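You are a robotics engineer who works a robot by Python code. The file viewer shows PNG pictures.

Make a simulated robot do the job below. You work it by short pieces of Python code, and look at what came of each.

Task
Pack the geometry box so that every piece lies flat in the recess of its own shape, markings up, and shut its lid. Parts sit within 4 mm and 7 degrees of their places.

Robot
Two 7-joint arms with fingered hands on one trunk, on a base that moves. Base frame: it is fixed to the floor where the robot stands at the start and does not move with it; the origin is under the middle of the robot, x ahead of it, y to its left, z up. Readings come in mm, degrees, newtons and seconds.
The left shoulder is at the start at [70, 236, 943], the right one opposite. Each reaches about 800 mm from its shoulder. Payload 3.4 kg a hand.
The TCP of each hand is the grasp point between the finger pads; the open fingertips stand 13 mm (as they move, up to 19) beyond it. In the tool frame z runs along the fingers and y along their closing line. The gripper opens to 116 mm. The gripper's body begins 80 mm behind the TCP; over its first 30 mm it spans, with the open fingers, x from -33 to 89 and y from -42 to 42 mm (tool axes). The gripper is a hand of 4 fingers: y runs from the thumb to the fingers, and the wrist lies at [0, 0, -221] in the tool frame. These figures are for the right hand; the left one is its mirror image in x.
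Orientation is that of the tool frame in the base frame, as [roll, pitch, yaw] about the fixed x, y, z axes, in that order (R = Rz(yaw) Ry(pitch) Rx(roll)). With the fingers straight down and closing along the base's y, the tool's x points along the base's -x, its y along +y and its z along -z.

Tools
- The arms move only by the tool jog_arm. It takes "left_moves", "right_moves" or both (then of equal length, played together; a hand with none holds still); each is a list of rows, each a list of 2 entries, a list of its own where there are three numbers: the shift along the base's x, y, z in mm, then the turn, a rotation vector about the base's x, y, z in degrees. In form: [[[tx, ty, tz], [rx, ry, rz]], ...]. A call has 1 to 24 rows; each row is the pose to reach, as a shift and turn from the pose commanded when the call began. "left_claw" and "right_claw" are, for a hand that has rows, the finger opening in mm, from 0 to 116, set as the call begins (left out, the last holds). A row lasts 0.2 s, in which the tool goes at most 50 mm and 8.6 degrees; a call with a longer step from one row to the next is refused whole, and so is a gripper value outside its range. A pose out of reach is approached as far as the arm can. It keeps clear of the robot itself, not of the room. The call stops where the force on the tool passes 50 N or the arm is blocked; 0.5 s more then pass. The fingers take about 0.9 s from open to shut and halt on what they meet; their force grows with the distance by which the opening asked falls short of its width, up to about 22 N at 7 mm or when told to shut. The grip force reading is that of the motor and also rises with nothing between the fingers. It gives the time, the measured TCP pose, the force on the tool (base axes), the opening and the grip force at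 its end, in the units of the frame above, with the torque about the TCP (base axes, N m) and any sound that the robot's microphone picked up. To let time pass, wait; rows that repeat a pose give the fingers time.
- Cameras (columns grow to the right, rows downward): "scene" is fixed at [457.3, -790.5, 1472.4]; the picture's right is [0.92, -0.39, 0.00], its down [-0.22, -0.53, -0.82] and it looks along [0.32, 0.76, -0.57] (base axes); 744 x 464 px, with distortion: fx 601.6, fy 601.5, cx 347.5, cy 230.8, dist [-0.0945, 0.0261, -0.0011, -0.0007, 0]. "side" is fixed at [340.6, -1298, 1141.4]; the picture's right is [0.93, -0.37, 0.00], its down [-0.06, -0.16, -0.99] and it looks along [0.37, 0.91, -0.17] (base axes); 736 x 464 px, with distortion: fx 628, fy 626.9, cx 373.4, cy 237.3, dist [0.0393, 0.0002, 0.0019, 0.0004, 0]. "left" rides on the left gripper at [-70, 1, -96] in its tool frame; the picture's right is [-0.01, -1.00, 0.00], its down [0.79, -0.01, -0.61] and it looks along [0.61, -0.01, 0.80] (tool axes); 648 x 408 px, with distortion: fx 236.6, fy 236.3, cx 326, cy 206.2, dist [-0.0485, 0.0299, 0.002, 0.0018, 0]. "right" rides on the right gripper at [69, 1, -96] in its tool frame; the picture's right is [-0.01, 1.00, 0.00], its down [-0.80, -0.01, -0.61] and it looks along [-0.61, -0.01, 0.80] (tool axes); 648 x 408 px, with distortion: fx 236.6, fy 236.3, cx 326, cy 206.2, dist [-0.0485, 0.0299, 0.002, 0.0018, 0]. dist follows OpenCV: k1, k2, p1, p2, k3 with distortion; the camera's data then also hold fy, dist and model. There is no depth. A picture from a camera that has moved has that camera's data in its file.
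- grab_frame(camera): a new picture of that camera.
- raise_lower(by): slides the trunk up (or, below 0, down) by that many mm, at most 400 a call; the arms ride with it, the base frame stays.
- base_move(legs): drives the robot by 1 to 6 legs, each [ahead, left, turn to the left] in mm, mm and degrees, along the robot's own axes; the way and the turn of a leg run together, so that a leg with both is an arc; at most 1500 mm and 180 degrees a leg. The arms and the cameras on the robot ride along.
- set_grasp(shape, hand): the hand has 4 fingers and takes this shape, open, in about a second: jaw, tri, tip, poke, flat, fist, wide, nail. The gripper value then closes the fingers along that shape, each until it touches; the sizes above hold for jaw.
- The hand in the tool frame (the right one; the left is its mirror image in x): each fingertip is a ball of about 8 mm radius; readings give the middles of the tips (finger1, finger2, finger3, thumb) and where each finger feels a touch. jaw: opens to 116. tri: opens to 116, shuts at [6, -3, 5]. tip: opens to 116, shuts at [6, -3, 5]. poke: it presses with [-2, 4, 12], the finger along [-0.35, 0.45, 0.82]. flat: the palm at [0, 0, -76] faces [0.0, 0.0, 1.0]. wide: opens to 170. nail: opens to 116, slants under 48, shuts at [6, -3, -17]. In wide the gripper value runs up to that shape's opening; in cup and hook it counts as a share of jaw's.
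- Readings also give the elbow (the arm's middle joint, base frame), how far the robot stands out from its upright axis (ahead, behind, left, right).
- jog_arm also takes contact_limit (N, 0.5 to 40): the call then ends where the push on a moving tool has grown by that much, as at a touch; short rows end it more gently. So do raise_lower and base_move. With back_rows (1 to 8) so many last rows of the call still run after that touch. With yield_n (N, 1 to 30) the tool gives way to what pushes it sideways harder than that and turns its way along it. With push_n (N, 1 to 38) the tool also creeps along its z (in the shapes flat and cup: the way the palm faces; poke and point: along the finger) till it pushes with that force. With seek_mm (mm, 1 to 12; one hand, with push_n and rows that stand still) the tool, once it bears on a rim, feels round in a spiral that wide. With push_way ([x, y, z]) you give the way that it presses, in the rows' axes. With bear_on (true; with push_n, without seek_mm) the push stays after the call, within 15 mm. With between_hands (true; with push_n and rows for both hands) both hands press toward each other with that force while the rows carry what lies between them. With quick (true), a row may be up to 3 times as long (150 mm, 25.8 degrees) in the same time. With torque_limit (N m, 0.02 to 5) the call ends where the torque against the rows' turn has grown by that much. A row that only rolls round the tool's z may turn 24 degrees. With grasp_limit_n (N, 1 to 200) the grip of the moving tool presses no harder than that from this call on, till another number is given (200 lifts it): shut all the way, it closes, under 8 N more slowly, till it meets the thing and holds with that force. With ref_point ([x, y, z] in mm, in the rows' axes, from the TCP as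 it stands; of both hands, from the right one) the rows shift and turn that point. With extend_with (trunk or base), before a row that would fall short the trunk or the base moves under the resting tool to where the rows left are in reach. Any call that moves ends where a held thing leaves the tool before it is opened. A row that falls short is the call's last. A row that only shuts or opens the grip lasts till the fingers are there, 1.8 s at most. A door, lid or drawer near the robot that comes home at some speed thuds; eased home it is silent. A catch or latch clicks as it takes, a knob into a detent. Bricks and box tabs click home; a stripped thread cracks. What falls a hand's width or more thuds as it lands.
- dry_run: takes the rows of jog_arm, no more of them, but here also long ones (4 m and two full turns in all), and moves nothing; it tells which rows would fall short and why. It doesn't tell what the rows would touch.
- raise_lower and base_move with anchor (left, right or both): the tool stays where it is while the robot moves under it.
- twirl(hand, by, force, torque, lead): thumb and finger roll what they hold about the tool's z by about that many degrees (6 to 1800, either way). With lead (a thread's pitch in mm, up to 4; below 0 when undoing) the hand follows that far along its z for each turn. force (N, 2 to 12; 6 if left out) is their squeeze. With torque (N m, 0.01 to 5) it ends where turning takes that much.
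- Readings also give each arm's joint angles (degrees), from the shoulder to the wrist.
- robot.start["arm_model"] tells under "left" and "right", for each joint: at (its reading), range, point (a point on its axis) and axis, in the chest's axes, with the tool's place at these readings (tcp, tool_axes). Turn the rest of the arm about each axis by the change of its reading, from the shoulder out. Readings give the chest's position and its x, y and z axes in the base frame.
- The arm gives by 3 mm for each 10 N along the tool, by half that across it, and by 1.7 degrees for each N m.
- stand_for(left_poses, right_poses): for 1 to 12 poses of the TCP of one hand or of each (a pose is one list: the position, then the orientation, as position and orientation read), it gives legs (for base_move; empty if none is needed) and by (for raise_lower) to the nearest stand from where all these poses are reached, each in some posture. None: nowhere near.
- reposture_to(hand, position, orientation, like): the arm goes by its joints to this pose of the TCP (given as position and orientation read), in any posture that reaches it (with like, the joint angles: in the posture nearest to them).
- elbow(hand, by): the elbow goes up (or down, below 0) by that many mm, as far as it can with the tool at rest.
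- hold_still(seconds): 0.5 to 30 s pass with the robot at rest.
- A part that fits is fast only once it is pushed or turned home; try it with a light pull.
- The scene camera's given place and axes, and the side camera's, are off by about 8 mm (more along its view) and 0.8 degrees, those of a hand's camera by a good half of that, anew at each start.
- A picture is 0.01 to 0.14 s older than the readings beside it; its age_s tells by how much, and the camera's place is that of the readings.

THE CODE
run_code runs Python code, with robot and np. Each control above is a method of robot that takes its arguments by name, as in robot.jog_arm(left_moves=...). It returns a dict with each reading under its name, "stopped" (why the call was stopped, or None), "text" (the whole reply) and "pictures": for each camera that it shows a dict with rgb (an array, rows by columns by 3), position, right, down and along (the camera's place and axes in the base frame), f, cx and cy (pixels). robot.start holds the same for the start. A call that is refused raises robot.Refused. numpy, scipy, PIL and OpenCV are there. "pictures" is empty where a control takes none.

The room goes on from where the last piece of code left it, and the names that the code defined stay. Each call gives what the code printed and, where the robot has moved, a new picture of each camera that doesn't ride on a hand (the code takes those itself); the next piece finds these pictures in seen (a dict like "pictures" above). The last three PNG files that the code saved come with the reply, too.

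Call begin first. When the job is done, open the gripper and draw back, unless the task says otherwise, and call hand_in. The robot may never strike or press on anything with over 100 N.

Request:
begin()

```text
The code runs in /workdir/runs/start0.
time: 0.0
left_position: [444.5, 135.4, 1065.2]
left_orientation: [180.0, -0.1, 180.0]
left_ft_force: [-0.3, 0.2, 0.0]
left_ft_torque: [0.0, 0.0, 0.03]
left_gripper_width: 115.9
left_gripper_force: 0.0
left_shape: jaw
left_fingertips: [[-19.2, 66.2, 4.7], [19.4, 66.5, 4.3], [18.3, -65.0, 5.3], [-19.2, -65.8, 5.5]]
left_joint angles: [140.3, 22.6, -103.1, 65.4, -49.6, 115.2, -43.4]
left_elbow: [240.5, 317.1, 1144.2]
right_position: [483.6, -303.9, 995.4]
right_orientation: [179.9, -0.1, 180.0]
right_ft_force: [-0.1, 0.2, 0.3]
right_ft_torque: [0.0, -0.02, -0.01]
right_gripper_width: 116.0
right_gripper_force: 0.1
right_shape: jaw
right_fingertips: [[19.3, 66.2, 5.2], [-18.3, 66.7, 5.1], [-19.2, -65.9, 4.6], [18.7, -65.9, 5.0]]
right_joint angles: [131.0, 45.7, -101.8, 72.8, -67.5, 115.2, 119.2]
right_elbow: [232.6, -410.4, 1079.7]
trunk travel left (down, up): [-450.0, 490.0]
robot x, y, heading: [-1.5, 1.1, 0.1]
stands out: [541.0, 263.0, 387.0, 480.0]
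chest position: [3.3, -0.1, 943.7]
chest axes: [[1.0, 0.0, -0.0027], [0.0, 1.0, 0.0006], [0.0027, -0.0006, 1.0]]
at 0 s; pictures: scene, side
```

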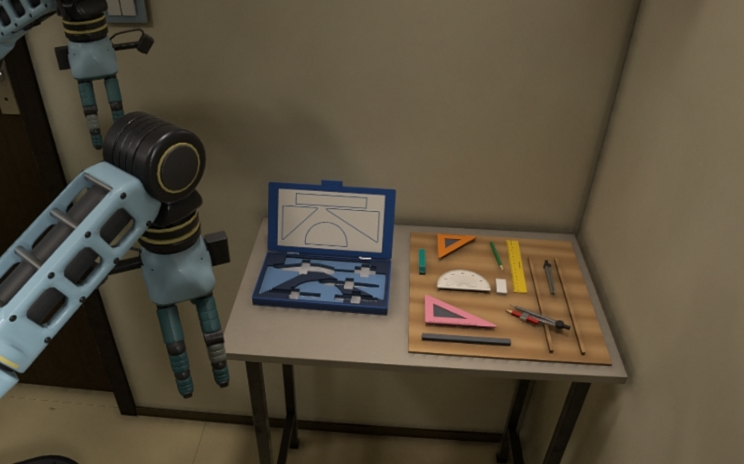

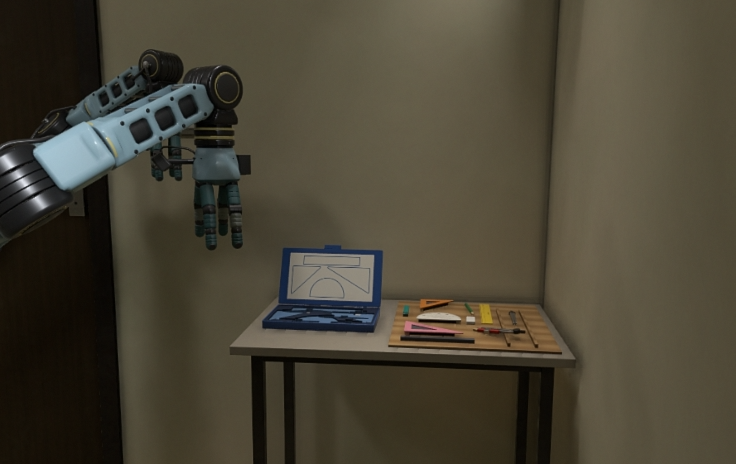

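```python
import numpy as np, cv2, json
from PIL import Image
st=robot.start
print(st.keys())
for k,v in st['pictures'].items():
    print(k,{a:(b if a!='rgb' else b.shape) for a,b in v.items()})
print(st['arm_model'])
def crop(p,box,s,name):
    im=Image.fromarray(p['rgb'] if isinstance(p,dict) else p).crop(box)
    im=im.resize((int(im.width*s),int(im.height*s)),Image.BICUBIC); im.save(name); return im
crop(st['pictures']['scene'],(230,165,640,390),3.5,'a.png')
crop(st['pictures']['side'],(220,230,590,380),4,'b.png')
```

```text
dict_keys(['stopped', 'text', 'time', 'left_position', 'left_orientation', 'left_ft_force', 'left_ft_torque', 'left_gripper_width', 'left_gripper_force', 'left_shape', 'left_fingertips', 'left_joint angles', 'left_elbow', 'right_position', 'right_orientation', 'right_ft_force', 'right_ft_torque', 'right_gripper_width', 'right_gripper_force', 'right_shape', 'right_fingertips', 'right_joint angles', 'right_elbow', 'trunk travel left (down, up)', 'robot x, y, heading', 'stands out', 'chest position', 'chest axes', 'pictures', 'arm_model'])
scene {'position': array([ 457.3, -790.5, 1472.4]), 'right': array([ 0.9206, -0.3906,  0.    ]), 'down': array([-0.2229, -0.5253, -0.8212]), 'along': array([ 0.3208,  0.756 , -0.5707]), 'f': 601.6, 'cx': 347.5, 'cy': 230.8, 'fy': 601.5, 'dist': array([-0.0945,  0.0261, -0.0011, -0.0007,  0.    ]), 'model': 'radial', 'age_s': 0.078, 'rgb': (464, 744, 3)}
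right {'position': array([ 415.5, -303.1, 1091.3]), 'right': array([8.6e-03, 1.0e+00, 4.0e-04]), 'down': array([ 0.7959, -0.007 ,  0.6055]), 'along': array([ 0.6055, -0.0049, -0.7959]), 'f': 236.6, 'cx': 326.0, 'cy': 206.2, 'fy': 236.3, 'dist': array([-0.0485,  0.0299,  0.002 ,  0.0018,  0.    ]), 'model': 'radial', 'age_s': 0.056, 'rgb': (408, 648, 3)}
left {'position': array([ 516.4,  135.8, 1160.8]), 'right': array([ 8.7e-03, -1.0e+00, -6.0e-04]), 'down': array([-0.7934, -0.0073,  0.6085]), 'along': array([-0.6085, -0.0048, -0.7935]), 'f': 236.6, 'cx': 326.0, 'cy': 206.2, 'fy': 236.3, 'dist': array([-0.0485,  0.0299,  0.002 ,  0.0018,  0.    ]), 'model': 'radial', 'age_s': 0.03, 'rgb': (408, 648, 3)}
side {'position': array([  340.6, -1298. ,  1141.4]), 'right': array([ 0.9274, -0.374 ,  0.    ]), 'down': array([-0.0626, -0.1553, -0.9859]), 'along': array([ 0.3687,  0.9143, -0.1675]), 'f': 628.0, 'cx': 373.4, 'cy': 237.3, 'fy': 626.9, 'dist': array([0.0393, 0.0002, 0.0019, 0.0004, 0.    ]), 'model': 'radial', 'age_s': 0.104, 'rgb': (464, 736, 3)}
{'left': {'at': [140.34, 22.63, -103.13, 65.42, -49.64, 115.16, -43.37], 'range': [[-66.0, 170.0], [-23.0, 147.0], [-147.0, 147.0], [2.0, 144.0], [-164.0, 164.0], [-115.0, 115.0], [-172.0, 172.0]], 'point': [[67.4, 169.8, 0.2], [67.4, 236.7, 0.1], [115.6, 268.3, 58.5], [239.9, 316.2, 199.0], [310.5, 273.2, 257.4], [438.5, 137.5, 345.8], [438.7, 137.5, 290.8]], 'axis': [[0.0, -1.0, 0.0006], [-0.7716, 0.0004, 0.6361], [-0.5872, -0.3852, -0.712], [0.6958, 0.2093, -0.6871], [-0.6203, 0.6572, -0.4281], [0.7264, 0.6872, 0.0024], [-0.004, 0.0008, 1.0]], 'slides': [False, False, False, False, False, False, False], 'tcp': [439.4, 137.4, 124.4], 'tool_axes': [[-1.0, -0.0007, -0.004], [-0.0007, 1.0, -0.0008], [0.004, -0.0008, -1.0]]}, 'right':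 {'at': [131.0, 45.71, -101.76, 72.83, -67.49, 115.24, 119.19], 'range': [[-66.0, 170.0], [-23.0, 147.0], [-147.0, 147.0], [2.0, 144.0], [-164.0, 164.0], [-115.0, 115.0], [-172.0, 172.0]], 'point': [[67.4, -168.6, 0.4], [67.4, -235.5, 0.4], [110.6, -294.2, 38.2], [230.2, -411.6, 135.0], [315.5, -394.1, 186.8], [478.0, -302.8, 275.4], [478.2, -302.9, 220.4]], 'axis': [[0.0, -1.0, 0.0006], [0.6582, -0.0005, -0.7529], [0.5257, -0.7155, 0.46], [-0.5345, 0.1429, 0.833], [0.7875, 0.4421, 0.4295], [-0.4881, 0.8728, -0.0033], [0.0046, -0.0012, -1.0]], 'slides': [False, False, False, False, False, False, False], 'tcp': [479.0, -303.1, 54.0], 'tool_axes': [[-1.0, -0.0005, -0.0046], [-0.0005, 1.0, -0.0012], [0.0046, -0.0012, -1.0]]}}
at 0 s; pictures: a.png, b.png
```

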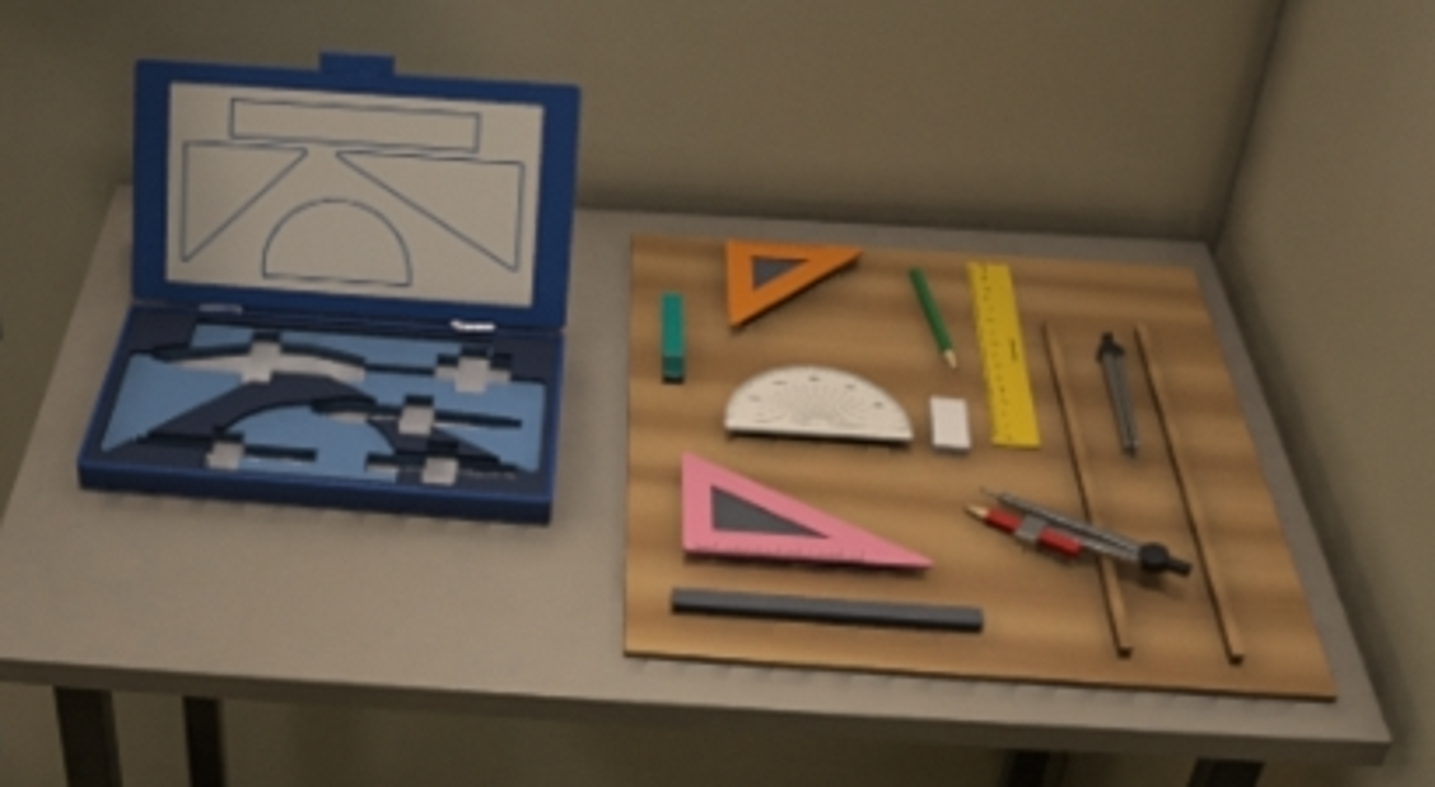

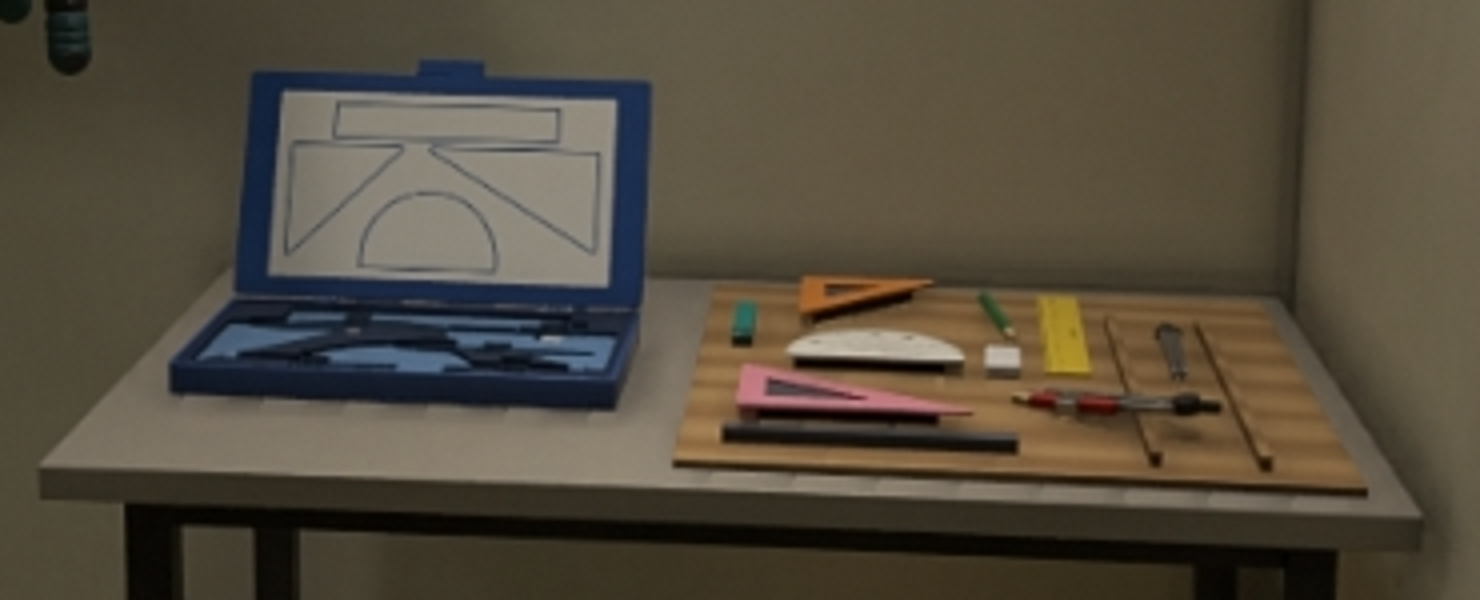

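```python
from scipy.spatial.transform import Rotation as Rot
def Kof(p): return np.array([[p['f'],0,p['cx']],[0,p['fy'],p['cy']],[0,0,1.]])
def Rof(p): return np.array([p['right'],p['down'],p['along']],float)
def ray(p,uv):
    uv=np.array(uv,float).reshape(-1,1,2)
    n=cv2.undistortPointsIter(uv,Kof(p),np.array(p['dist'],float),None,None,(3,50,1e-9)).reshape(-1,2)
    d=np.c_[n,np.ones(len(n))]@Rof(p)
    return d/np.linalg.norm(d,axis=1)[:,None]
def onz(p,uv,z):
    d=ray(p,uv); o=np.array(p['position'],float)
    r=o+d*((z-o[2])/d[:,2])[:,None]
    return r[0] if np.ndim(uv)==1 else r
def proj(p,X):
    X=np.array(X,float); one=X.ndim==1
    c=(X.reshape(-1,3)-np.array(p['position']))@Rof(p).T
    x=c[:,0]/c[:,2]; y=c[:,1]/c[:,2]; k1,k2,p1,p2,k3=p['dist']
    r2=x*x+y*y; f=1+k1*r2+k2*r2*r2+k3*r2**3
    xd=x*f+2*p1*x*y+p2*(r2+2*x*x); yd=y*f+p1*(r2+2*y*y)+2*p2*x*y
    o=np.c_[xd*p['f']+p['cx'],yd*p['fy']+p['cy']]
    return o[0] if one else o
def tri(obs):
    A=np.zeros((3,3));b=np.zeros(3)
    for p,uv in obs:
        d=ray(p,uv)[0];M=np.eye(3)-np.outer(d,d);A+=M;b+=M@np.array(p['position'])
    X=np.linalg.solve(A,b)
    return X,[np.round(proj(p,X)-np.array(uv),1) for p,uv in obs]
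S=st['pictures']['scene'];D=st['pictures']['side']
def a(u,v): return (230+u/3.5-.5,165+v/3.5-.5)
def b(u,v): return (220+u/4-.5,230+v/4-.5)
np.set_printoptions(precision=1,suppress=True,linewidth=160)
for n,u,v in [('table FR',a(1388,742),b(1421,519)),('board FL',a(625,652),b(673,462)),('board FR',a(1336,695),b(1367,490)),('board BL',a(632,236),b(714,286)),('board BR',a(1195,268),b(1268,299)),
 ('box FL top',a(80,459),b(170,363)),('box FR top',a(551,495),b(617,377)),('box FR bot',a(549,522),b(615,408)),('lid TL',a(137,61),b(253,72)),('lid TR',a(581,87),b(652,83)),('hinge R',a(565,328),b(641,308)),('pink tip',a(934,566),b(973,413)),('orange tip',a(861,252),b(936,283)),('table BL',a(119,186),b(230,270)),('table BR',a(1208,243),b(1281,298))]:
    print(n,*tri([(S,u),(D,v)]))
print(onz(D,b(40,468),750), onz(S,(225,351),750))
crop(st['pictures']['right'],(0,0,648,408),2,'a.png')
crop(st['pictures']['left'],(0,0,648,408),2,'b.png')
```

```text
table FR [1152.2 -352.   700.2] [array([-2.9,  0.6]), array([ 2.3, -0.9])]
board FL [ 839.9 -149.9  702.2] [array([-2.2,  0.4]), array([ 1.9, -0.3])]
board FR [1145.2 -320.5  705.4] [array([-3.1,  0.7]), array([ 2.5, -0.9])]
board BL [1015.   180.3  694.9] [array([-3.1,  0.7]), array([ 2.6, -0.6])]
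board BR [1322.2   -1.4  702.6] [array([-2.9,  0.9]), array([ 2.4, -0.9])]
box FL top [627.6  88.4 711.4] [array([-1.8,  0.2]), array([ 1.5, -0. ])]
box FR top [851.1 -43.  715.3] [array([-1.7,  0.3]), array([ 1.5, -0.2])]
box FR bot [849.3 -45.2 698.2] [array([-1.9,  0.4]), array([ 1.6, -0.3])]
lid TL [725.3 271.9 843.1] [array([-2.1,  0.3]), array([ 1.7, -0.1])]
lid TR [951.4 139.5 844.2] [array([-2.9,  0.7]), array([ 2.3, -0.5])]
hinge R [922.3  88.5 713.3] [array([-2.5,  0.5]), array([ 2.1, -0.4])]
pink tip [1006.8 -170.7  715.4] [array([-2.8,  0.6]), array([ 2.3, -0.7])]
orange tip [1131.6   91.7  707.8] [array([-2.6,  0.7]), array([ 2.2, -0.6])]
table BL [734.3 387.2 681.2] [array([-2.1,  0.3]), array([ 1.8, -0.1])]
table BR [1356.    26.5  693.5] [array([-3.8,  1.2]), array([ 3.1, -1.3])]
[ 509.6 -173.   750. ] [542.7 -73.9 750. ]
at 0 s; pictures: a.png, b.png
```

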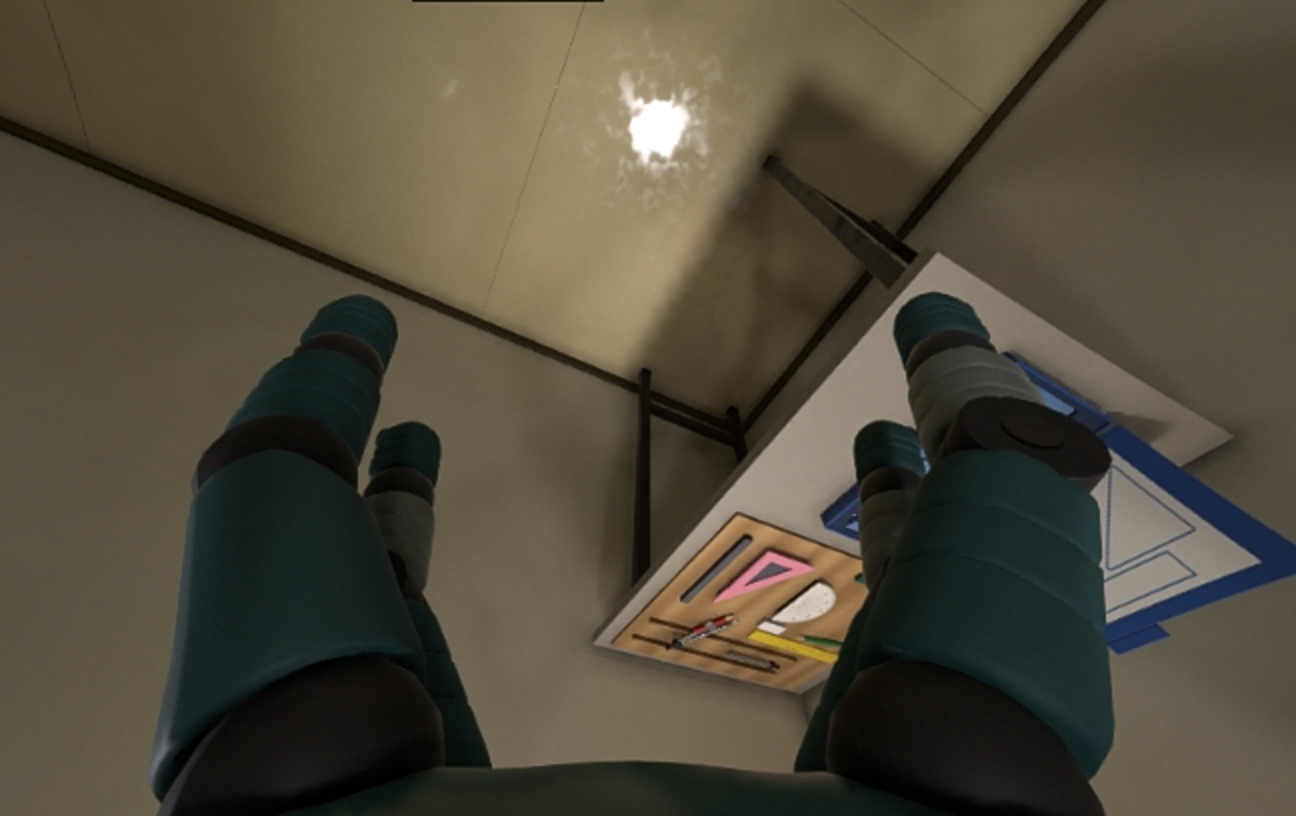

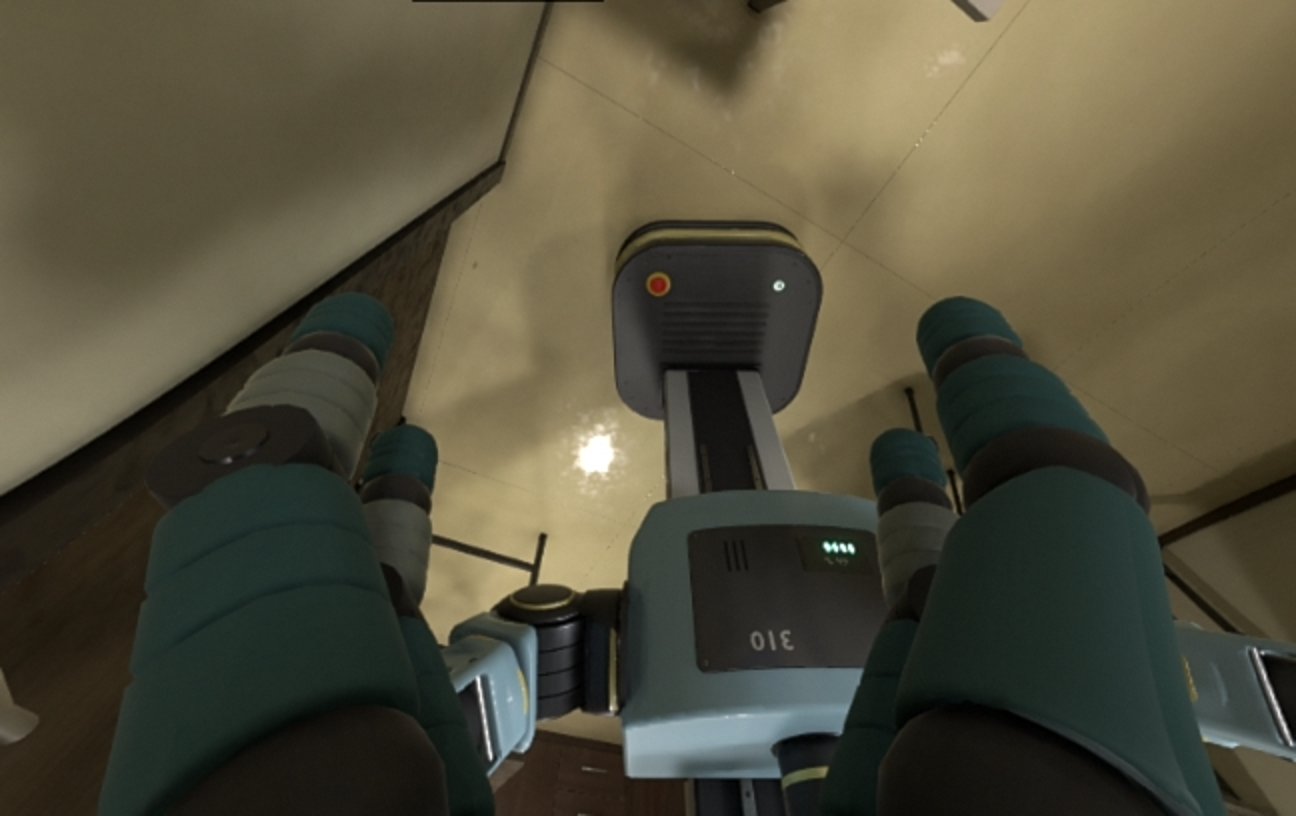

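```python
Rr=st['pictures']['right'];Ll=st['pictures']['left']
def uvw(X):
    X=np.array(X,float);c,s=np.cos(np.radians(30)),np.sin(np.radians(30))
    return np.array([X[0]*c-X[1]*s,X[0]*s+X[1]*c,X[2]])
h=lambda u,v:(u/2-.5,v/2-.5)
for n,q in [('rw',(0,118)),('rw',(300,245)),('rw',(630,380)),('bw',(1090,0)),('bw',(900,228)),('bw',(750,420)),('legFL',(768,158)),('legFR',(645,372)),('legBR',(733,408)),('legBL',(875,222))]:
    print(n,onz(Rr,h(*q),0),uvw(onz(Rr,h(*q),0)))
for n,q in [('tFL',(937,253)),('tFR',(594,641)),('tBL',(1234,437))]:
    print(n,onz(Rr,h(*q),700),uvw(onz(Rr,h(*q),700)))
for z in (200,300):
  for q in [(720,230),(615,275),(822,280),(650,418),(775,412)]:
    print(z,q,onz(Ll,h(*q),z))
for q in [(505,162),(550,0),(0,497),(1160,540),(1296,475)]:
    print('L',q,uvw(onz(Ll,h(*q),0)))
print(tri([(S,(225,352)),(D,b(40,468)),(Rr,h(937,253))]))
print(tri([(S,a(1388,742)),(D,b(1421,519)),(Rr,h(594,641))]))
print(tri([(S,a(625,652)),(D,b(673,462)),(Rr,h(737,513))]))
crop(S,(0,300,744,464),2,'a.png')
```

```text
rw [  515.8 -1561.3     0. ] [ 1227.4 -1094.3     0. ]
rw [  744.9 -1126.      0. ] [1208.1 -602.7    0. ]
rw [1129.5 -372.1    0. ] [1164.3  242.5    0. ]
bw [345.1 455.1   0. ] [ 71.4 566.7   0. ]
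bw [723.  251.4   0. ] [500.4 579.2   0. ]
bw [1272.5  -25.7    0. ] [1114.8  614.     0. ]
legFL [580.3 -66.2   0. ] [535.6 232.8   0. ]
legFR [1103.9 -330.4    0. ] [1121.2  265.8    0. ]
legBR [1228.1  -79.7    0. ] [1103.5  545.     0. ]
legBL [709.9 191.1   0. ] [519.2 520.5   0. ]
tFL [546.1 -67.  700. ] [506.5 215.  700. ]
tFR [1187.7 -408.   700. ] [1232.5  240.5  700. ]
tBL [748.9 319.7 700. ] [488.7 651.3 700. ]
200 (720, 230) [240.4   1.3 200. ]
200 (615, 275) [145.7 213.1 200. ]
200 (822, 280) [ 139.8 -224.4  200. ]
200 (650, 418) [-235.4  137.6  200. ]
200 (775, 412) [-212.8 -181.9  200. ]
300 (720, 230) [269.1  15.3 300. ]
300 (615, 275) [184.2 205.1 300. ]
300 (822, 280) [ 179.  -186.9  300. ]
300 (650, 418) [-157.2  137.4  300. ]
300 (775, 412) [-136.9 -148.8  300. ]
L (505, 162) [ 52.9 567.2   0. ]
L (550, 0) [357.8 589.8   0. ]
L (0, 497) [-1872.4  1726.3     0. ]
L (1160, 540) [   85.2 -2100.4     0. ]
L (1296, 475) [  489.2 -2063.9     0. ]
(array([537. , -66.6, 719.5]), [array([-2.1,  9.7]), array([ 5.7, -3.8]), array([ 8.2, -1.6])])
(array([1116.6, -389. ,  731.8]), [array([ 2.2, 10.3]), array([ 1. , -7.9]), array([ 3.2, -1.4])])
(array([ 818.3, -202.7,  737.6]), [array([ 2.1, 10.7]), array([ 2.5, -7.8]), array([ 4.7, -2.3])])
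at 0 s; pictures: a.png
```

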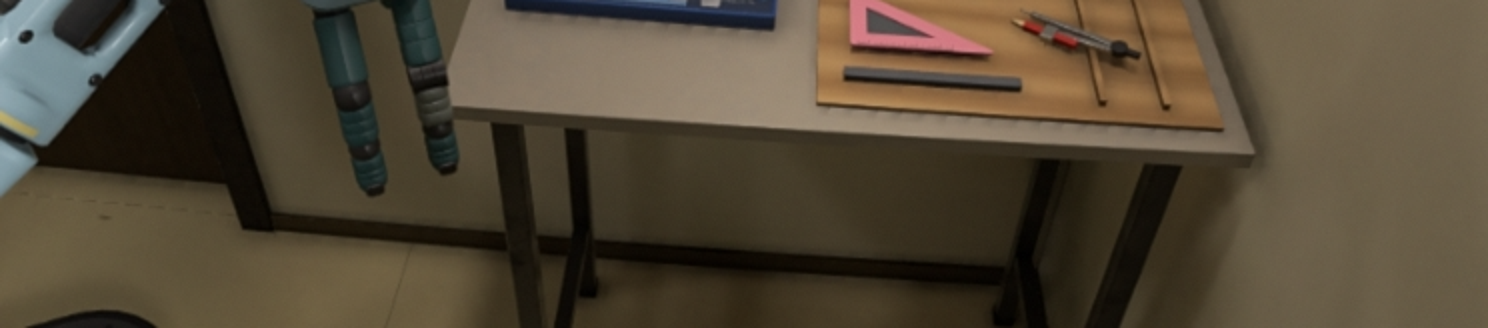

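```python
for q in [(910,390),(953,472),(542,535),(402,420),(750,8),(985,20)]:
    print(q,onz(Ll,h(*q),0))
AM=st['arm_model']
def fk(hand,q,r=None):
    m=AM[hand];T=np.eye(4);pts=[]
    for i in range(7):
        p=np.array(m['point'][i]);ax=np.array(m['axis'][i]);ax=ax/np.linalg.norm(ax)
        pts.append((T@np.r_[p,1])[:3])
        Ri=Rot.from_rotvec(ax*np.radians(q[i]-m['at'][i])).as_matrix()
        Ti=np.eye(4);Ti[:3,:3]=Ri;Ti[:3,3]=p-Ri@p
        T=T@Ti
    tcp=(T@np.r_[m['tcp'],1])[:3];R=T[:3,:3]@np.array(m['tool_axes']).T
    pts=np.array(pts)
    if r is not None:
        C=np.array(r['chest axes']).T;o=np.array(r['chest position'])
        return C@tcp+o,C@R,pts@C.T+o
    return tcp,R,pts
for e in (2,10,20,40,60,90,120,144):
    t,R,p=fk('right',[0,0,0,e,0,0,0]);print(e,np.linalg.norm(p[5]-p[1]),t,p[3])
print(fk('right',[0]*7)[1])
crop(Ll,(400,100,648,408),3,'a.png')
```

```text
(910, 390) [-276.9 -642.     0. ]
(953, 472) [-618.3 -910.     0. ]
(542, 535) [-971.9  554.3    0. ]
(402, 420) [-406.3  924.5    0. ]
(750, 8) [595.8 -44.7   0. ]
(985, 20) [ 578.8 -492.5    0. ]
2 577.9578822286578 [  87.9 -236.  -798.6] [  96.7 -235.5 -273. ]
10 579.8518609791618 [ 161.1 -236.  -794.7] [  96.7 -235.5 -273. ]
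20 578.2574980190593 [ 250.7 -236.  -775.6] [  96.7 -235.5 -273. ]
40 561.9475445034536 [ 413.4 -235.9 -692.6] [  96.7 -235.5 -273. ]
60 528.6150108857265 [ 537.8 -235.8 -559. ] [  96.7 -235.5 -273. ]
90 449.07473755881875 [ 621.8 -235.7 -300.2] [  96.7 -235.5 -273. ]
120 339.1721702504247 [ 565.  -235.5  -34. ] [  96.7 -235.5 -273. ]
144 234.5878810369555 [ 427.4 -235.4  135.8] [  96.7 -235.5 -273. ]
[[-0.  1.  0.]
 [ 1.  0. -0.]
 [-0.  0. -1.]]
at 0 s; pictures: a.png
```

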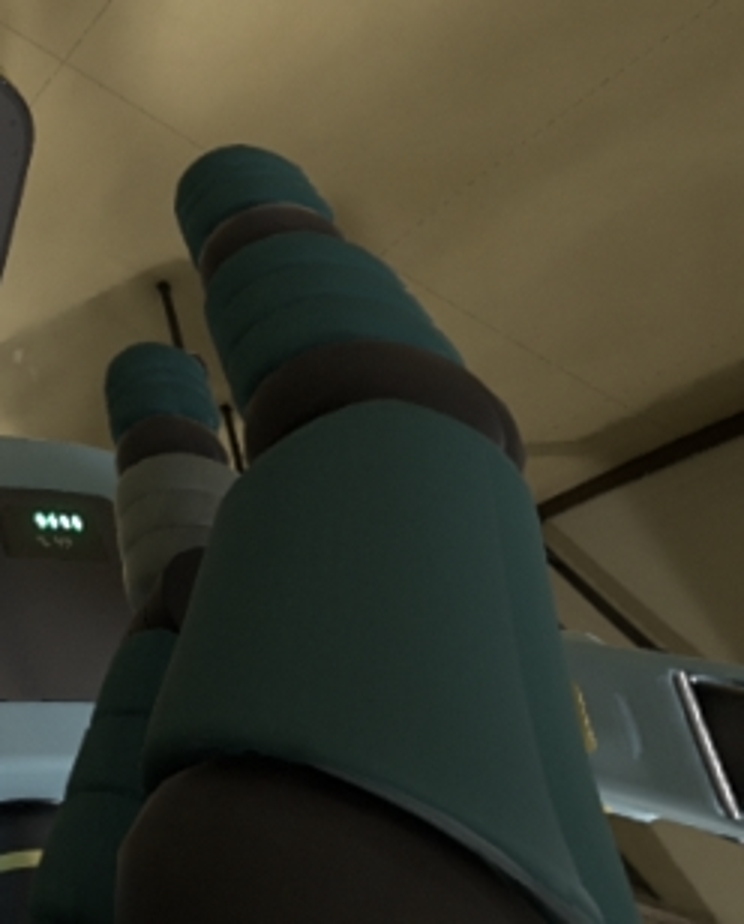

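```python
def show(r,hand='right'):
    print('t',r['time'],'stop',r['stopped'],'|',r[hand+'_position'],r[hand+'_orientation'],'F',r[hand+'_ft_force'],'w',r[hand+'_gripper_width'],'g',r[hand+'_gripper_force'])
r=robot.base_move(legs=[[260,-400,0],[0,0,75]])
print(r['text'])
pr=robot.grab_frame(camera='right');print(pr.keys())
crop(pr['pictures']['right'],(0,0,648,408),2,'a.png')
```

```text
time: 6.0
left_position: [235.1, 54.4, 1064.9]
left_orientation: [179.9, -0.2, -103.8]
left_ft_force: [-0.3, -0.1, 1.2]
left_ft_torque: [0.01, 0.01, 0.02]
left_gripper_width: 115.9
left_gripper_force: 0.2
left_shape: jaw
left_fingertips: [[-19.2, 66.2, 4.7], [19.4, 66.5, 4.3], [18.3, -65.0, 5.3], [-19.2, -65.8, 5.5]]
left_joint angles: [140.3, 22.6, -103.1, 65.3, -49.6, 115.2, -43.4]
left_elbow: [9.1, -100.6, 1140.8]
right_position: [672.1, -12.1, 992.3]
right_orientation: [180.0, -0.1, -103.9]
right_ft_force: [-0.8, -0.2, -0.5]
right_ft_torque: [-0.02, 0.0, -0.03]
right_gripper_width: 116.0
right_gripper_force: 0.0
right_shape: jaw
right_fingertips: [[19.3, 66.2, 5.2], [-18.3, 66.7, 5.1], [-19.2, -65.9, 4.6], [18.7, -65.9, 5.0]]
right_joint angles: [131.0, 45.7, -101.8, 72.7, -67.5, 115.3, 119.2]
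right_elbow: [715.9, -281.7, 1076.5]
trunk travel left (down, up): [-450.0, 490.0]
robot x, y, heading: [259.8, -411.6, 76.0]
stands out: [541.0, 263.0, 387.0, 479.0]
chest position: [260.7, -407.3, 944.1]
chest axes: [[0.2401, 0.9707, -0.0028], [-0.9708, 0.2401, 0.0001], [0.0008, 0.0027, 1.0]]
dict_keys(['stopped', 'text', 'taken', 'pictures'])
at 6 s; pictures: scene, side, a.png
```

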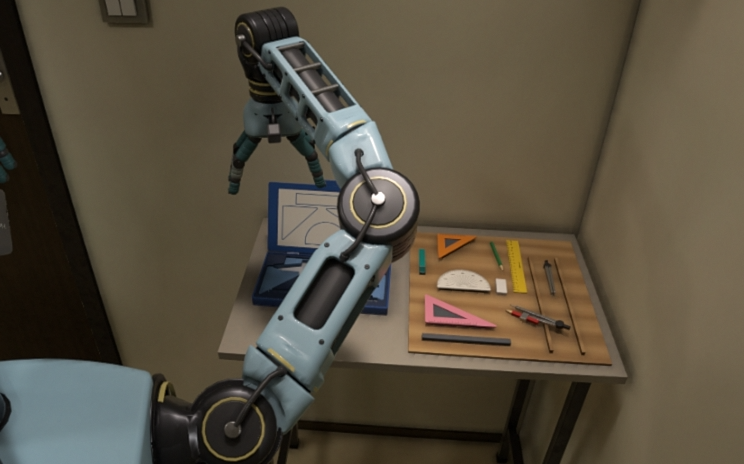

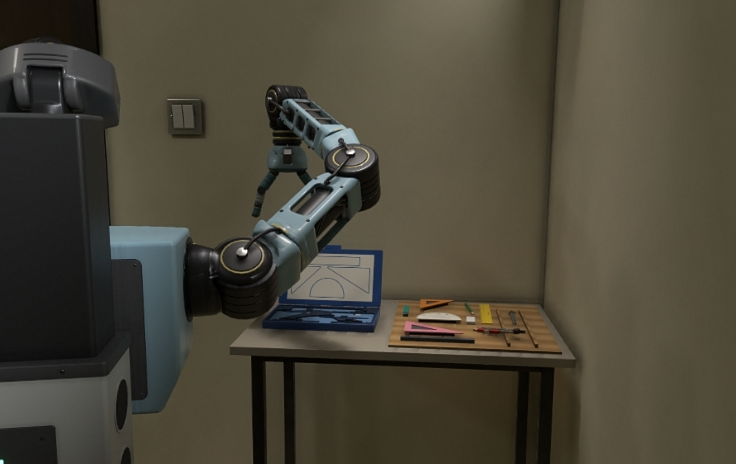

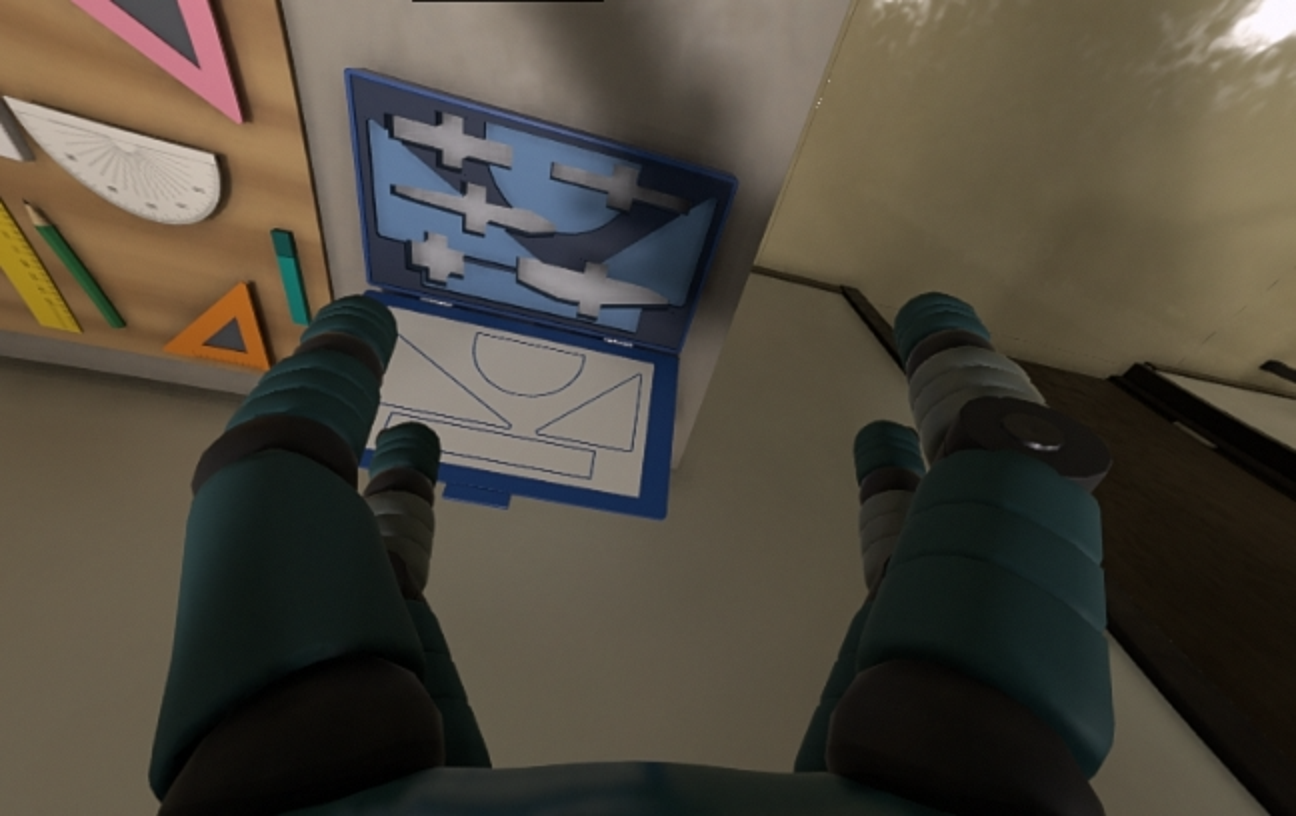

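```python
P1=pr['pictures']['right'];print(pr['taken'],pr['text'])
for n,u,w in [('lid TL',a(137,61),h(666,519)),('box FL top',a(80,459),h(738,178)),('box FR top',a(551,495),h(346,69)),('orange tip',a(861,252),h(164,349)),('pink top',a(685,452),h(243,123)),('table BL',a(119,186),h(674,470))]:
    X,e=tri([(S,u),(P1,w)]);print(n,X,uvw(X),e)
X,e=tri([(Rr,h(1234,437)),(P1,h(674,470))]);print(X,uvw(X),e)
X,e=tri([(Rr,h(823,517)),(P1,h(346,69))]);print(X,uvw(X),e)
X,e=tri([(Rr,h(1008,352)),(P1,h(738,178))]);print(X,uvw(X),e)
X,e=tri([(Rr,h(815,569)),(P1,h(243,123))]);print(X,uvw(X),e)
```

```text
taken
lid TL [684.3  77.8 956.4] [553.7 409.5 956.4] [array([2.5, 0.2]), array([4.7, 0.7])]
box FL top [615.9 -13.2 796.5] [539.9 296.5 796.5] [array([2.8, 0.3]), array([4.2, 0.6])]
box FR top [ 812.8 -117.7  789.3] [762.8 304.5 789.3] [array([-1.2,  0.9]), array([-2.4,  0.7])]
orange tip [1063.7   -2.5  783.2] [922.4 529.7 783.2] [array([-1.3,  2.8]), array([-3.7,  2.9])]
pink top [ 889.7 -111.   783.5] [826.1 348.7 783.5] [array([-1.6,  1.6]), array([-3.7,  1.4])]
table BL [698.7 189.3 811.5] [510.4 513.3 811.5] [array([3.3, 0.2]), array([4. , 0.5])]
[717.7 259.2 736.9] [491.9 583.3 736.9] [array([-1.1,  0.1]), array([0.5, 0.4])]
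[ 829.  -120.   745.8] [778.  310.6 745.8] [array([-1.3,  1.4]), array([4.2, 2.1])]
[614.9  -4.  745.7] [534.5 304.  745.7] [array([ 0.2, -0.1]), array([-0.2, -0.2])]
[ 904.6 -113.9  757.3] [840.3 353.6 757.3] [array([ 0., -0.]), array([-0.1, -0. ])]
at 6 s; pictures: none, as the robot has not moved
```

```python
def Rm(o): return Rot.from_euler('xyz',o,degrees=True).as_matrix()
def Om(R): return Rot.from_matrix(R).as_euler('xyz',degrees=True)
last={'r':r}
def upd(r): last['r']=r; return r
def cur(hand='right'):
    r=last['r'];return np.array(r[hand+'_position'],float),Rm(r[hand+'_orientation'])
def rows_to(p,R=None,hand='right',step=40,rstep=8,n=None):
    p0,R0=cur(hand);d=np.array(p,float)-p0
    rv=np.zeros(3) if R is None else Rot.from_matrix(R@R0.T).as_rotvec(degrees=True)
    if n is None: n=int(max(1,np.ceil(np.linalg.norm(d)/step),np.ceil(np.linalg.norm(rv)/rstep)))
    return [[list(map(float,d*(i+1)/n)),list(map(float,rv*(i+1)/n))] for i in range(n)]
def go(p,R=None,hand='right',step=40,rstep=8,claw=None,quiet=False,**kw):
    for k in range(6):
        rows=rows_to(p,R,hand,step,rstep);more=len(rows)>24
        args={hand+'_moves':rows[:24]}
        if claw is not None: args[hand+'_claw']=claw
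        r=upd(robot.jog_arm(**args,**kw))
        if not more or r['stopped']: break
    if not quiet or r['stopped']: show(r,hand)
    return r
shots=[]
def snap(cam='right',name=None,s=2):
    p=robot.grab_frame(camera=cam)['pictures'][cam]
    if cam in('left','right'):
        p['tcp'],p['R']=cur(cam);p['cam']=cam
    shots.append(p)
    if name:
        im=Image.fromarray(p['rgb']);im=im.resize((int(im.width*s),int(im.height*s)),Image.BICUBIC);im.save(name)
    return p
p0,R0=cur()
go(p0+[-25,-90,30])
r=upd(robot.base_move(legs=[[90,-205,0]]))
print(r['text'])
P2=snap('right','a.png')
```

```text
t 7.9 stop None | [647.2, -102.1, 1026.8] [180.0, -0.1, -103.9] F [-0.4, 0.1, 0.2] w 116.0 g 0.1
time: 10.2
left_position: [462.0, 92.5, 1065.6]
left_orientation: [179.9, -0.1, -104.2]
left_ft_force: [0.5, -0.6, 0.1]
left_ft_torque: [-0.02, -0.01, 0.03]
left_gripper_width: 115.9
left_gripper_force: 0.0
left_shape: jaw
left_fingertips: [[-19.2, 66.2, 4.7], [19.4, 66.5, 4.3], [18.3, -65.0, 5.3], [-19.2, -65.8, 5.5]]
left_joint angles: [140.3, 22.4, -103.1, 65.0, -49.7, 115.3, -43.5]
left_elbow: [240.1, -56.8, 1140.9]
right_position: [873.7, -67.0, 1028.7]
right_orientation: [-179.9, -0.1, -104.2]
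right_ft_force: [0.2, -0.7, 0.2]
right_ft_torque: [-0.01, 0.0, -0.01]
right_gripper_width: 116.0
right_gripper_force: 0.1
right_shape: jaw
right_fingertips: [[19.3, 66.2, 5.2], [-18.3, 66.7, 5.1], [-19.2, -65.9, 4.6], [18.7, -65.9, 5.0]]
right_joint angles: [154.1, 53.4, -117.5, 90.3, -53.3, 115.8, 126.3]
right_elbow: [953.0, -324.1, 1102.4]
trunk travel left (down, up): [-449.0, 491.0]
robot x, y, heading: [486.4, -373.5, 75.9]
stands out: [541.0, 263.0, 387.0, 514.0]
chest position: [485.6, -370.6, 942.0]
chest axes: [[0.246, 0.9693, -0.0022], [-0.9693, 0.246, 0.0004], [0.0009, 0.002, 1.0]]
at 10 s; pictures: scene, side, a.png
```

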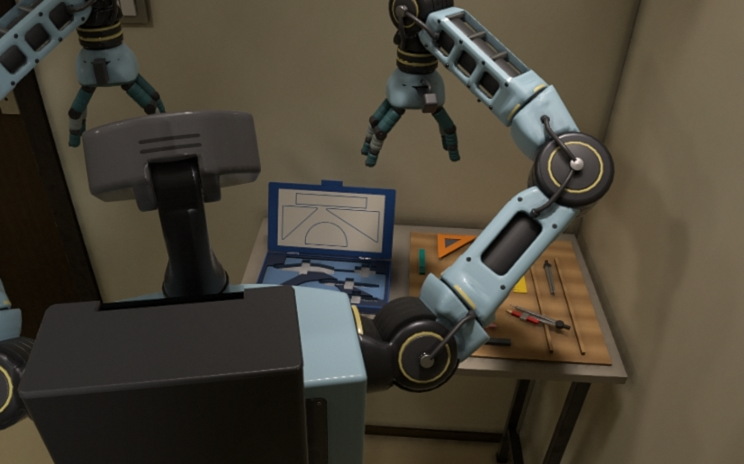

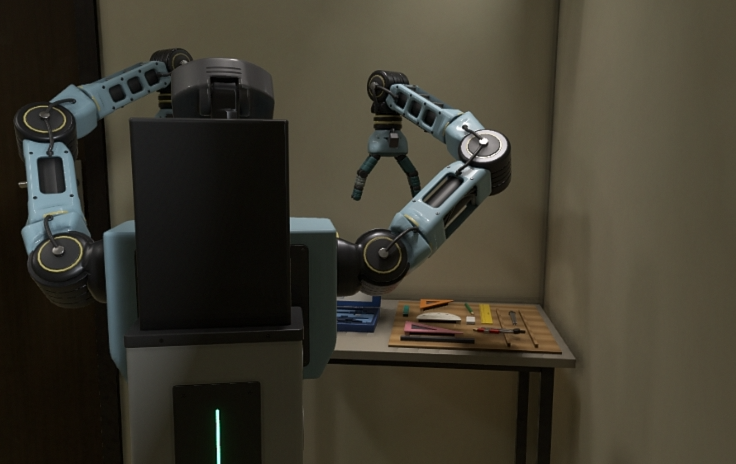

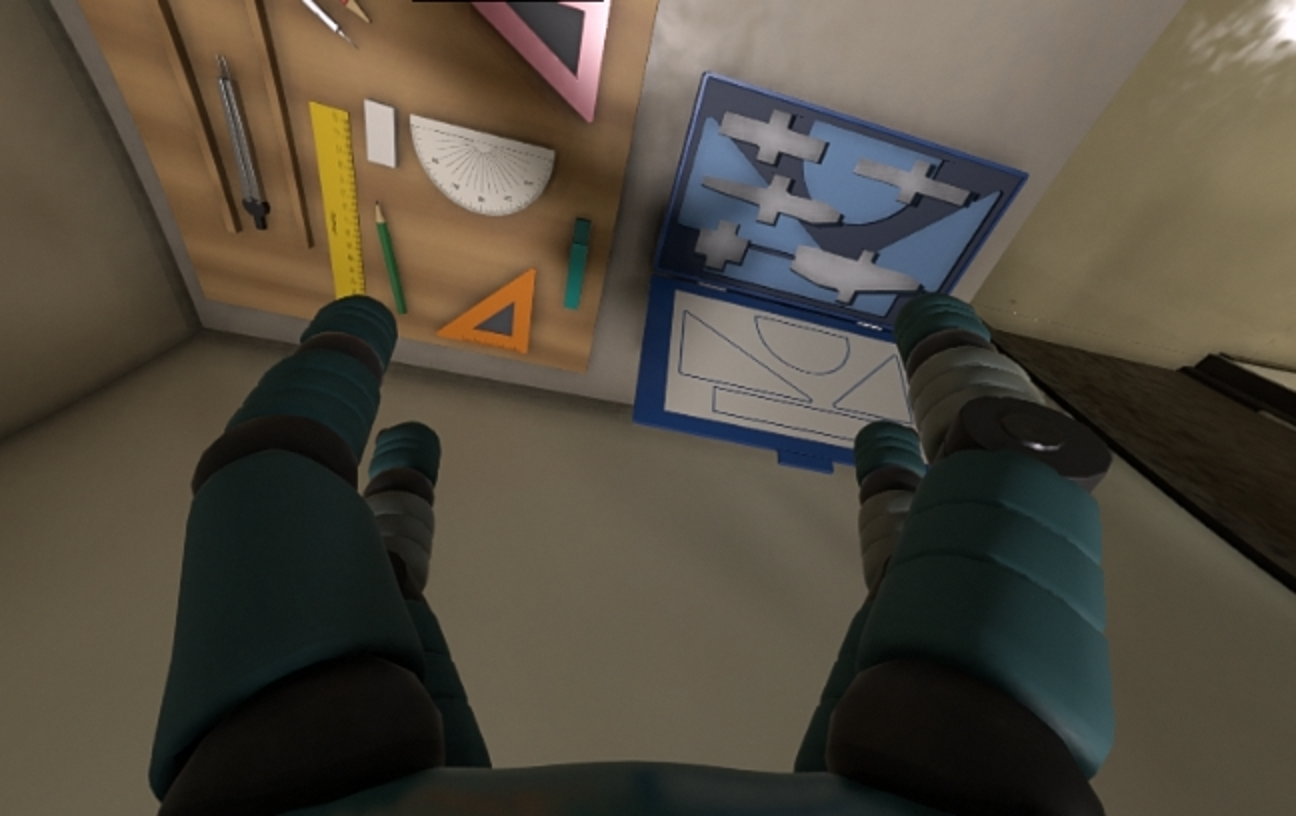

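```python
for n,u,w in [('box FL top',h(738,178),h(1028,175)),('box FR top',h(346,69),h(706,72)),('orange tip',h(164,349),h(437,334)),('pink top',h(243,123),h(592,122)),('pencil tip',h(24,201),h(378,200)),('ruler far L',h(83,333),h(366,296)),('prot L',h(218,154),h(555,150)),('orange near',h(246,281),h(535,268))]:
    X,e=tri([(P1,u),(P2,w)]);print(n,X,uvw(X),e)
X,e=tri([(Rr,h(1296,550)),(P1,h(666,519))]);print('lid',X,uvw(X),e)
for q in [(203,326),(633,402),(60,15),(587,372),(208,298),(658,0)]:
    X=onz(P2,h(*q),738);print(q,X,uvw(X))
```

```text
box FL top [616.5  -5.2 759.2] [536.5 303.7 759.2] [array([-0.1,  1.3]), array([ 0.4, -1.2])]
box FR top [ 825.5 -120.4  759.9] [775.1 308.5 759.9] [array([0.3, 0.9]), array([ 0.1, -0.7])]
orange tip [1085.1    1.6  760. ] [939.  543.9 760. ] [array([0.2, 0.7]), array([-0.1, -0.6])]
pink top [ 904.2 -112.9  758. ] [839.5 354.3 758. ] [array([0.4, 0.9]), array([-0. , -0.8])]
pencil tip [1073.4 -106.9  756.2] [983.  444.1 756.2] [array([0.2, 0.2]), array([-0. , -0.2])]
ruler far L [1131.3  -33.9  755.4] [996.7 536.2 755.4] [array([-3.5, -5.9]), array([1.7, 5.5])]
prot L [ 935.  -103.2  754.7] [861.4 378.1 754.7] [array([0.3, 0.7]), array([-0.1, -0.6])]
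orange near [981.  -29.1 756.6] [864.1 465.2 756.6] [array([0.2, 0.8]), array([-0.1, -0.7])]
lid [711.4 169.2 871.6] [531.5 502.2 871.6] [array([5.7, 0.7]), array([-2. , -2.2])]
(203, 326) [1303.7  -53.   738. ] [1155.6  605.9  738. ]
(633, 402) [947.  131.3 738. ] [754.5 587.2 738. ]
(60, 15) [1204.4 -240.4  738. ] [1163.2  394.   738. ]
(587, 372) [979.8  85.8 738. ] [805.7 564.2 738. ]
(208, 298) [1277.2  -74.   738. ] [1143.1  574.5  738. ]
(658, 0) [ 845.9 -162.6  738. ] [813.9 282.1 738. ]
at 10 s; pictures: none, as the robot has not moved
```

```python
TH=np.radians(-28.0)
RW=np.array([[np.cos(TH),-np.sin(TH),0],[np.sin(TH),np.cos(TH),0],[0,0,1]])  # table frame -> base
def B(w): return np.array(w,float)@RW.T
def W(x): return np.array(x,float)@RW
def Rz(a): return Rot.from_euler('z',a,degrees=True).as_matrix()
def Rd(al,tilt=0,roll=0):
    # tool down; al=0: right camera sits toward -v and looks toward +v. tilt>0 turns the camera's view toward straight down
    R0=np.array([[0,-1,0],[-1,0,0],[0,0,-1.]]).T
    return RW@Rz(al)@R0@Rot.from_euler('y',tilt,degrees=True).as_matrix()@Rot.from_euler('x',roll,degrees=True).as_matrix()
print(Om(Rd(0)),np.linalg.det(Rd(0)), Rd(0,37)@np.array([-.61,0,.8]))
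r=upd(robot.raise_lower(by=110,anchor='both'));show(r)
r=upd(robot.set_grasp(shape='nail',hand='right'));print(r['text'])
print(W(cur()[0]),W(r['right_elbow']))
snap('right','a.png');
```

```text
[-180.    0. -118.] 1.0000000000000002 [ 0.  0. -1.]
t 12.7 stop None | [873.4, -65.4, 1027.1] [-179.9, -0.1, -104.2] F [-0.9, -0.3, 0.9] w 116.0 g 0.0
time: 13.6
left_position: [462.9, 92.1, 1065.8]
left_orientation: [179.9, -0.1, -104.2]
left_ft_force: [0.6, 1.2, -0.4]
left_ft_torque: [-0.02, 0.0, 0.02]
left_gripper_width: 115.9
left_gripper_force: 0.2
left_shape: jaw
left_fingertips: [[-19.2, 66.2, 4.7], [19.4, 66.5, 4.3], [18.3, -65.0, 5.3], [-19.2, -65.8, 5.5]]
left_joint angles: [135.1, 32.8, -107.3, 89.0, -53.1, 99.6, -36.4]
left_elbow: [194.3, -40.6, 1222.9]
right_position: [873.7, -65.4, 1027.4]
right_orientation: [-179.9, -0.1, -104.2]
right_ft_force: [-0.7, 0.1, -0.3]
right_ft_torque: [-0.03, 0.02, 0.0]
right_gripper_width: 116.0
right_gripper_force: 0.0
right_shape: nail
right_fingertips: [[19.3, 66.2, 5.2], [-18.3, 66.7, 5.1], [-19.2, -65.9, 4.6], [18.7, -65.9, 5.0]]
right_joint angles: [151.0, 64.5, -124.6, 109.3, -60.6, 103.2, 130.5]
right_elbow: [979.6, -344.7, 1163.7]
trunk travel left (down, up): [-559.0, 381.0]
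robot x, y, heading: [486.4, -373.5, 75.9]
stands out: [541.0, 263.0, 433.0, 547.0]
chest position: [485.7, -370.1, 1052.2]
chest axes: [[0.2459, 0.9693, -0.0024], [-0.9693, 0.2459, 0.0006], [0.0012, 0.0021, 1.0]]
[ 802.1  352.4 1027.4] [1026.8  155.5 1163.7]
at 14 s; pictures: scene, side, a.png
```

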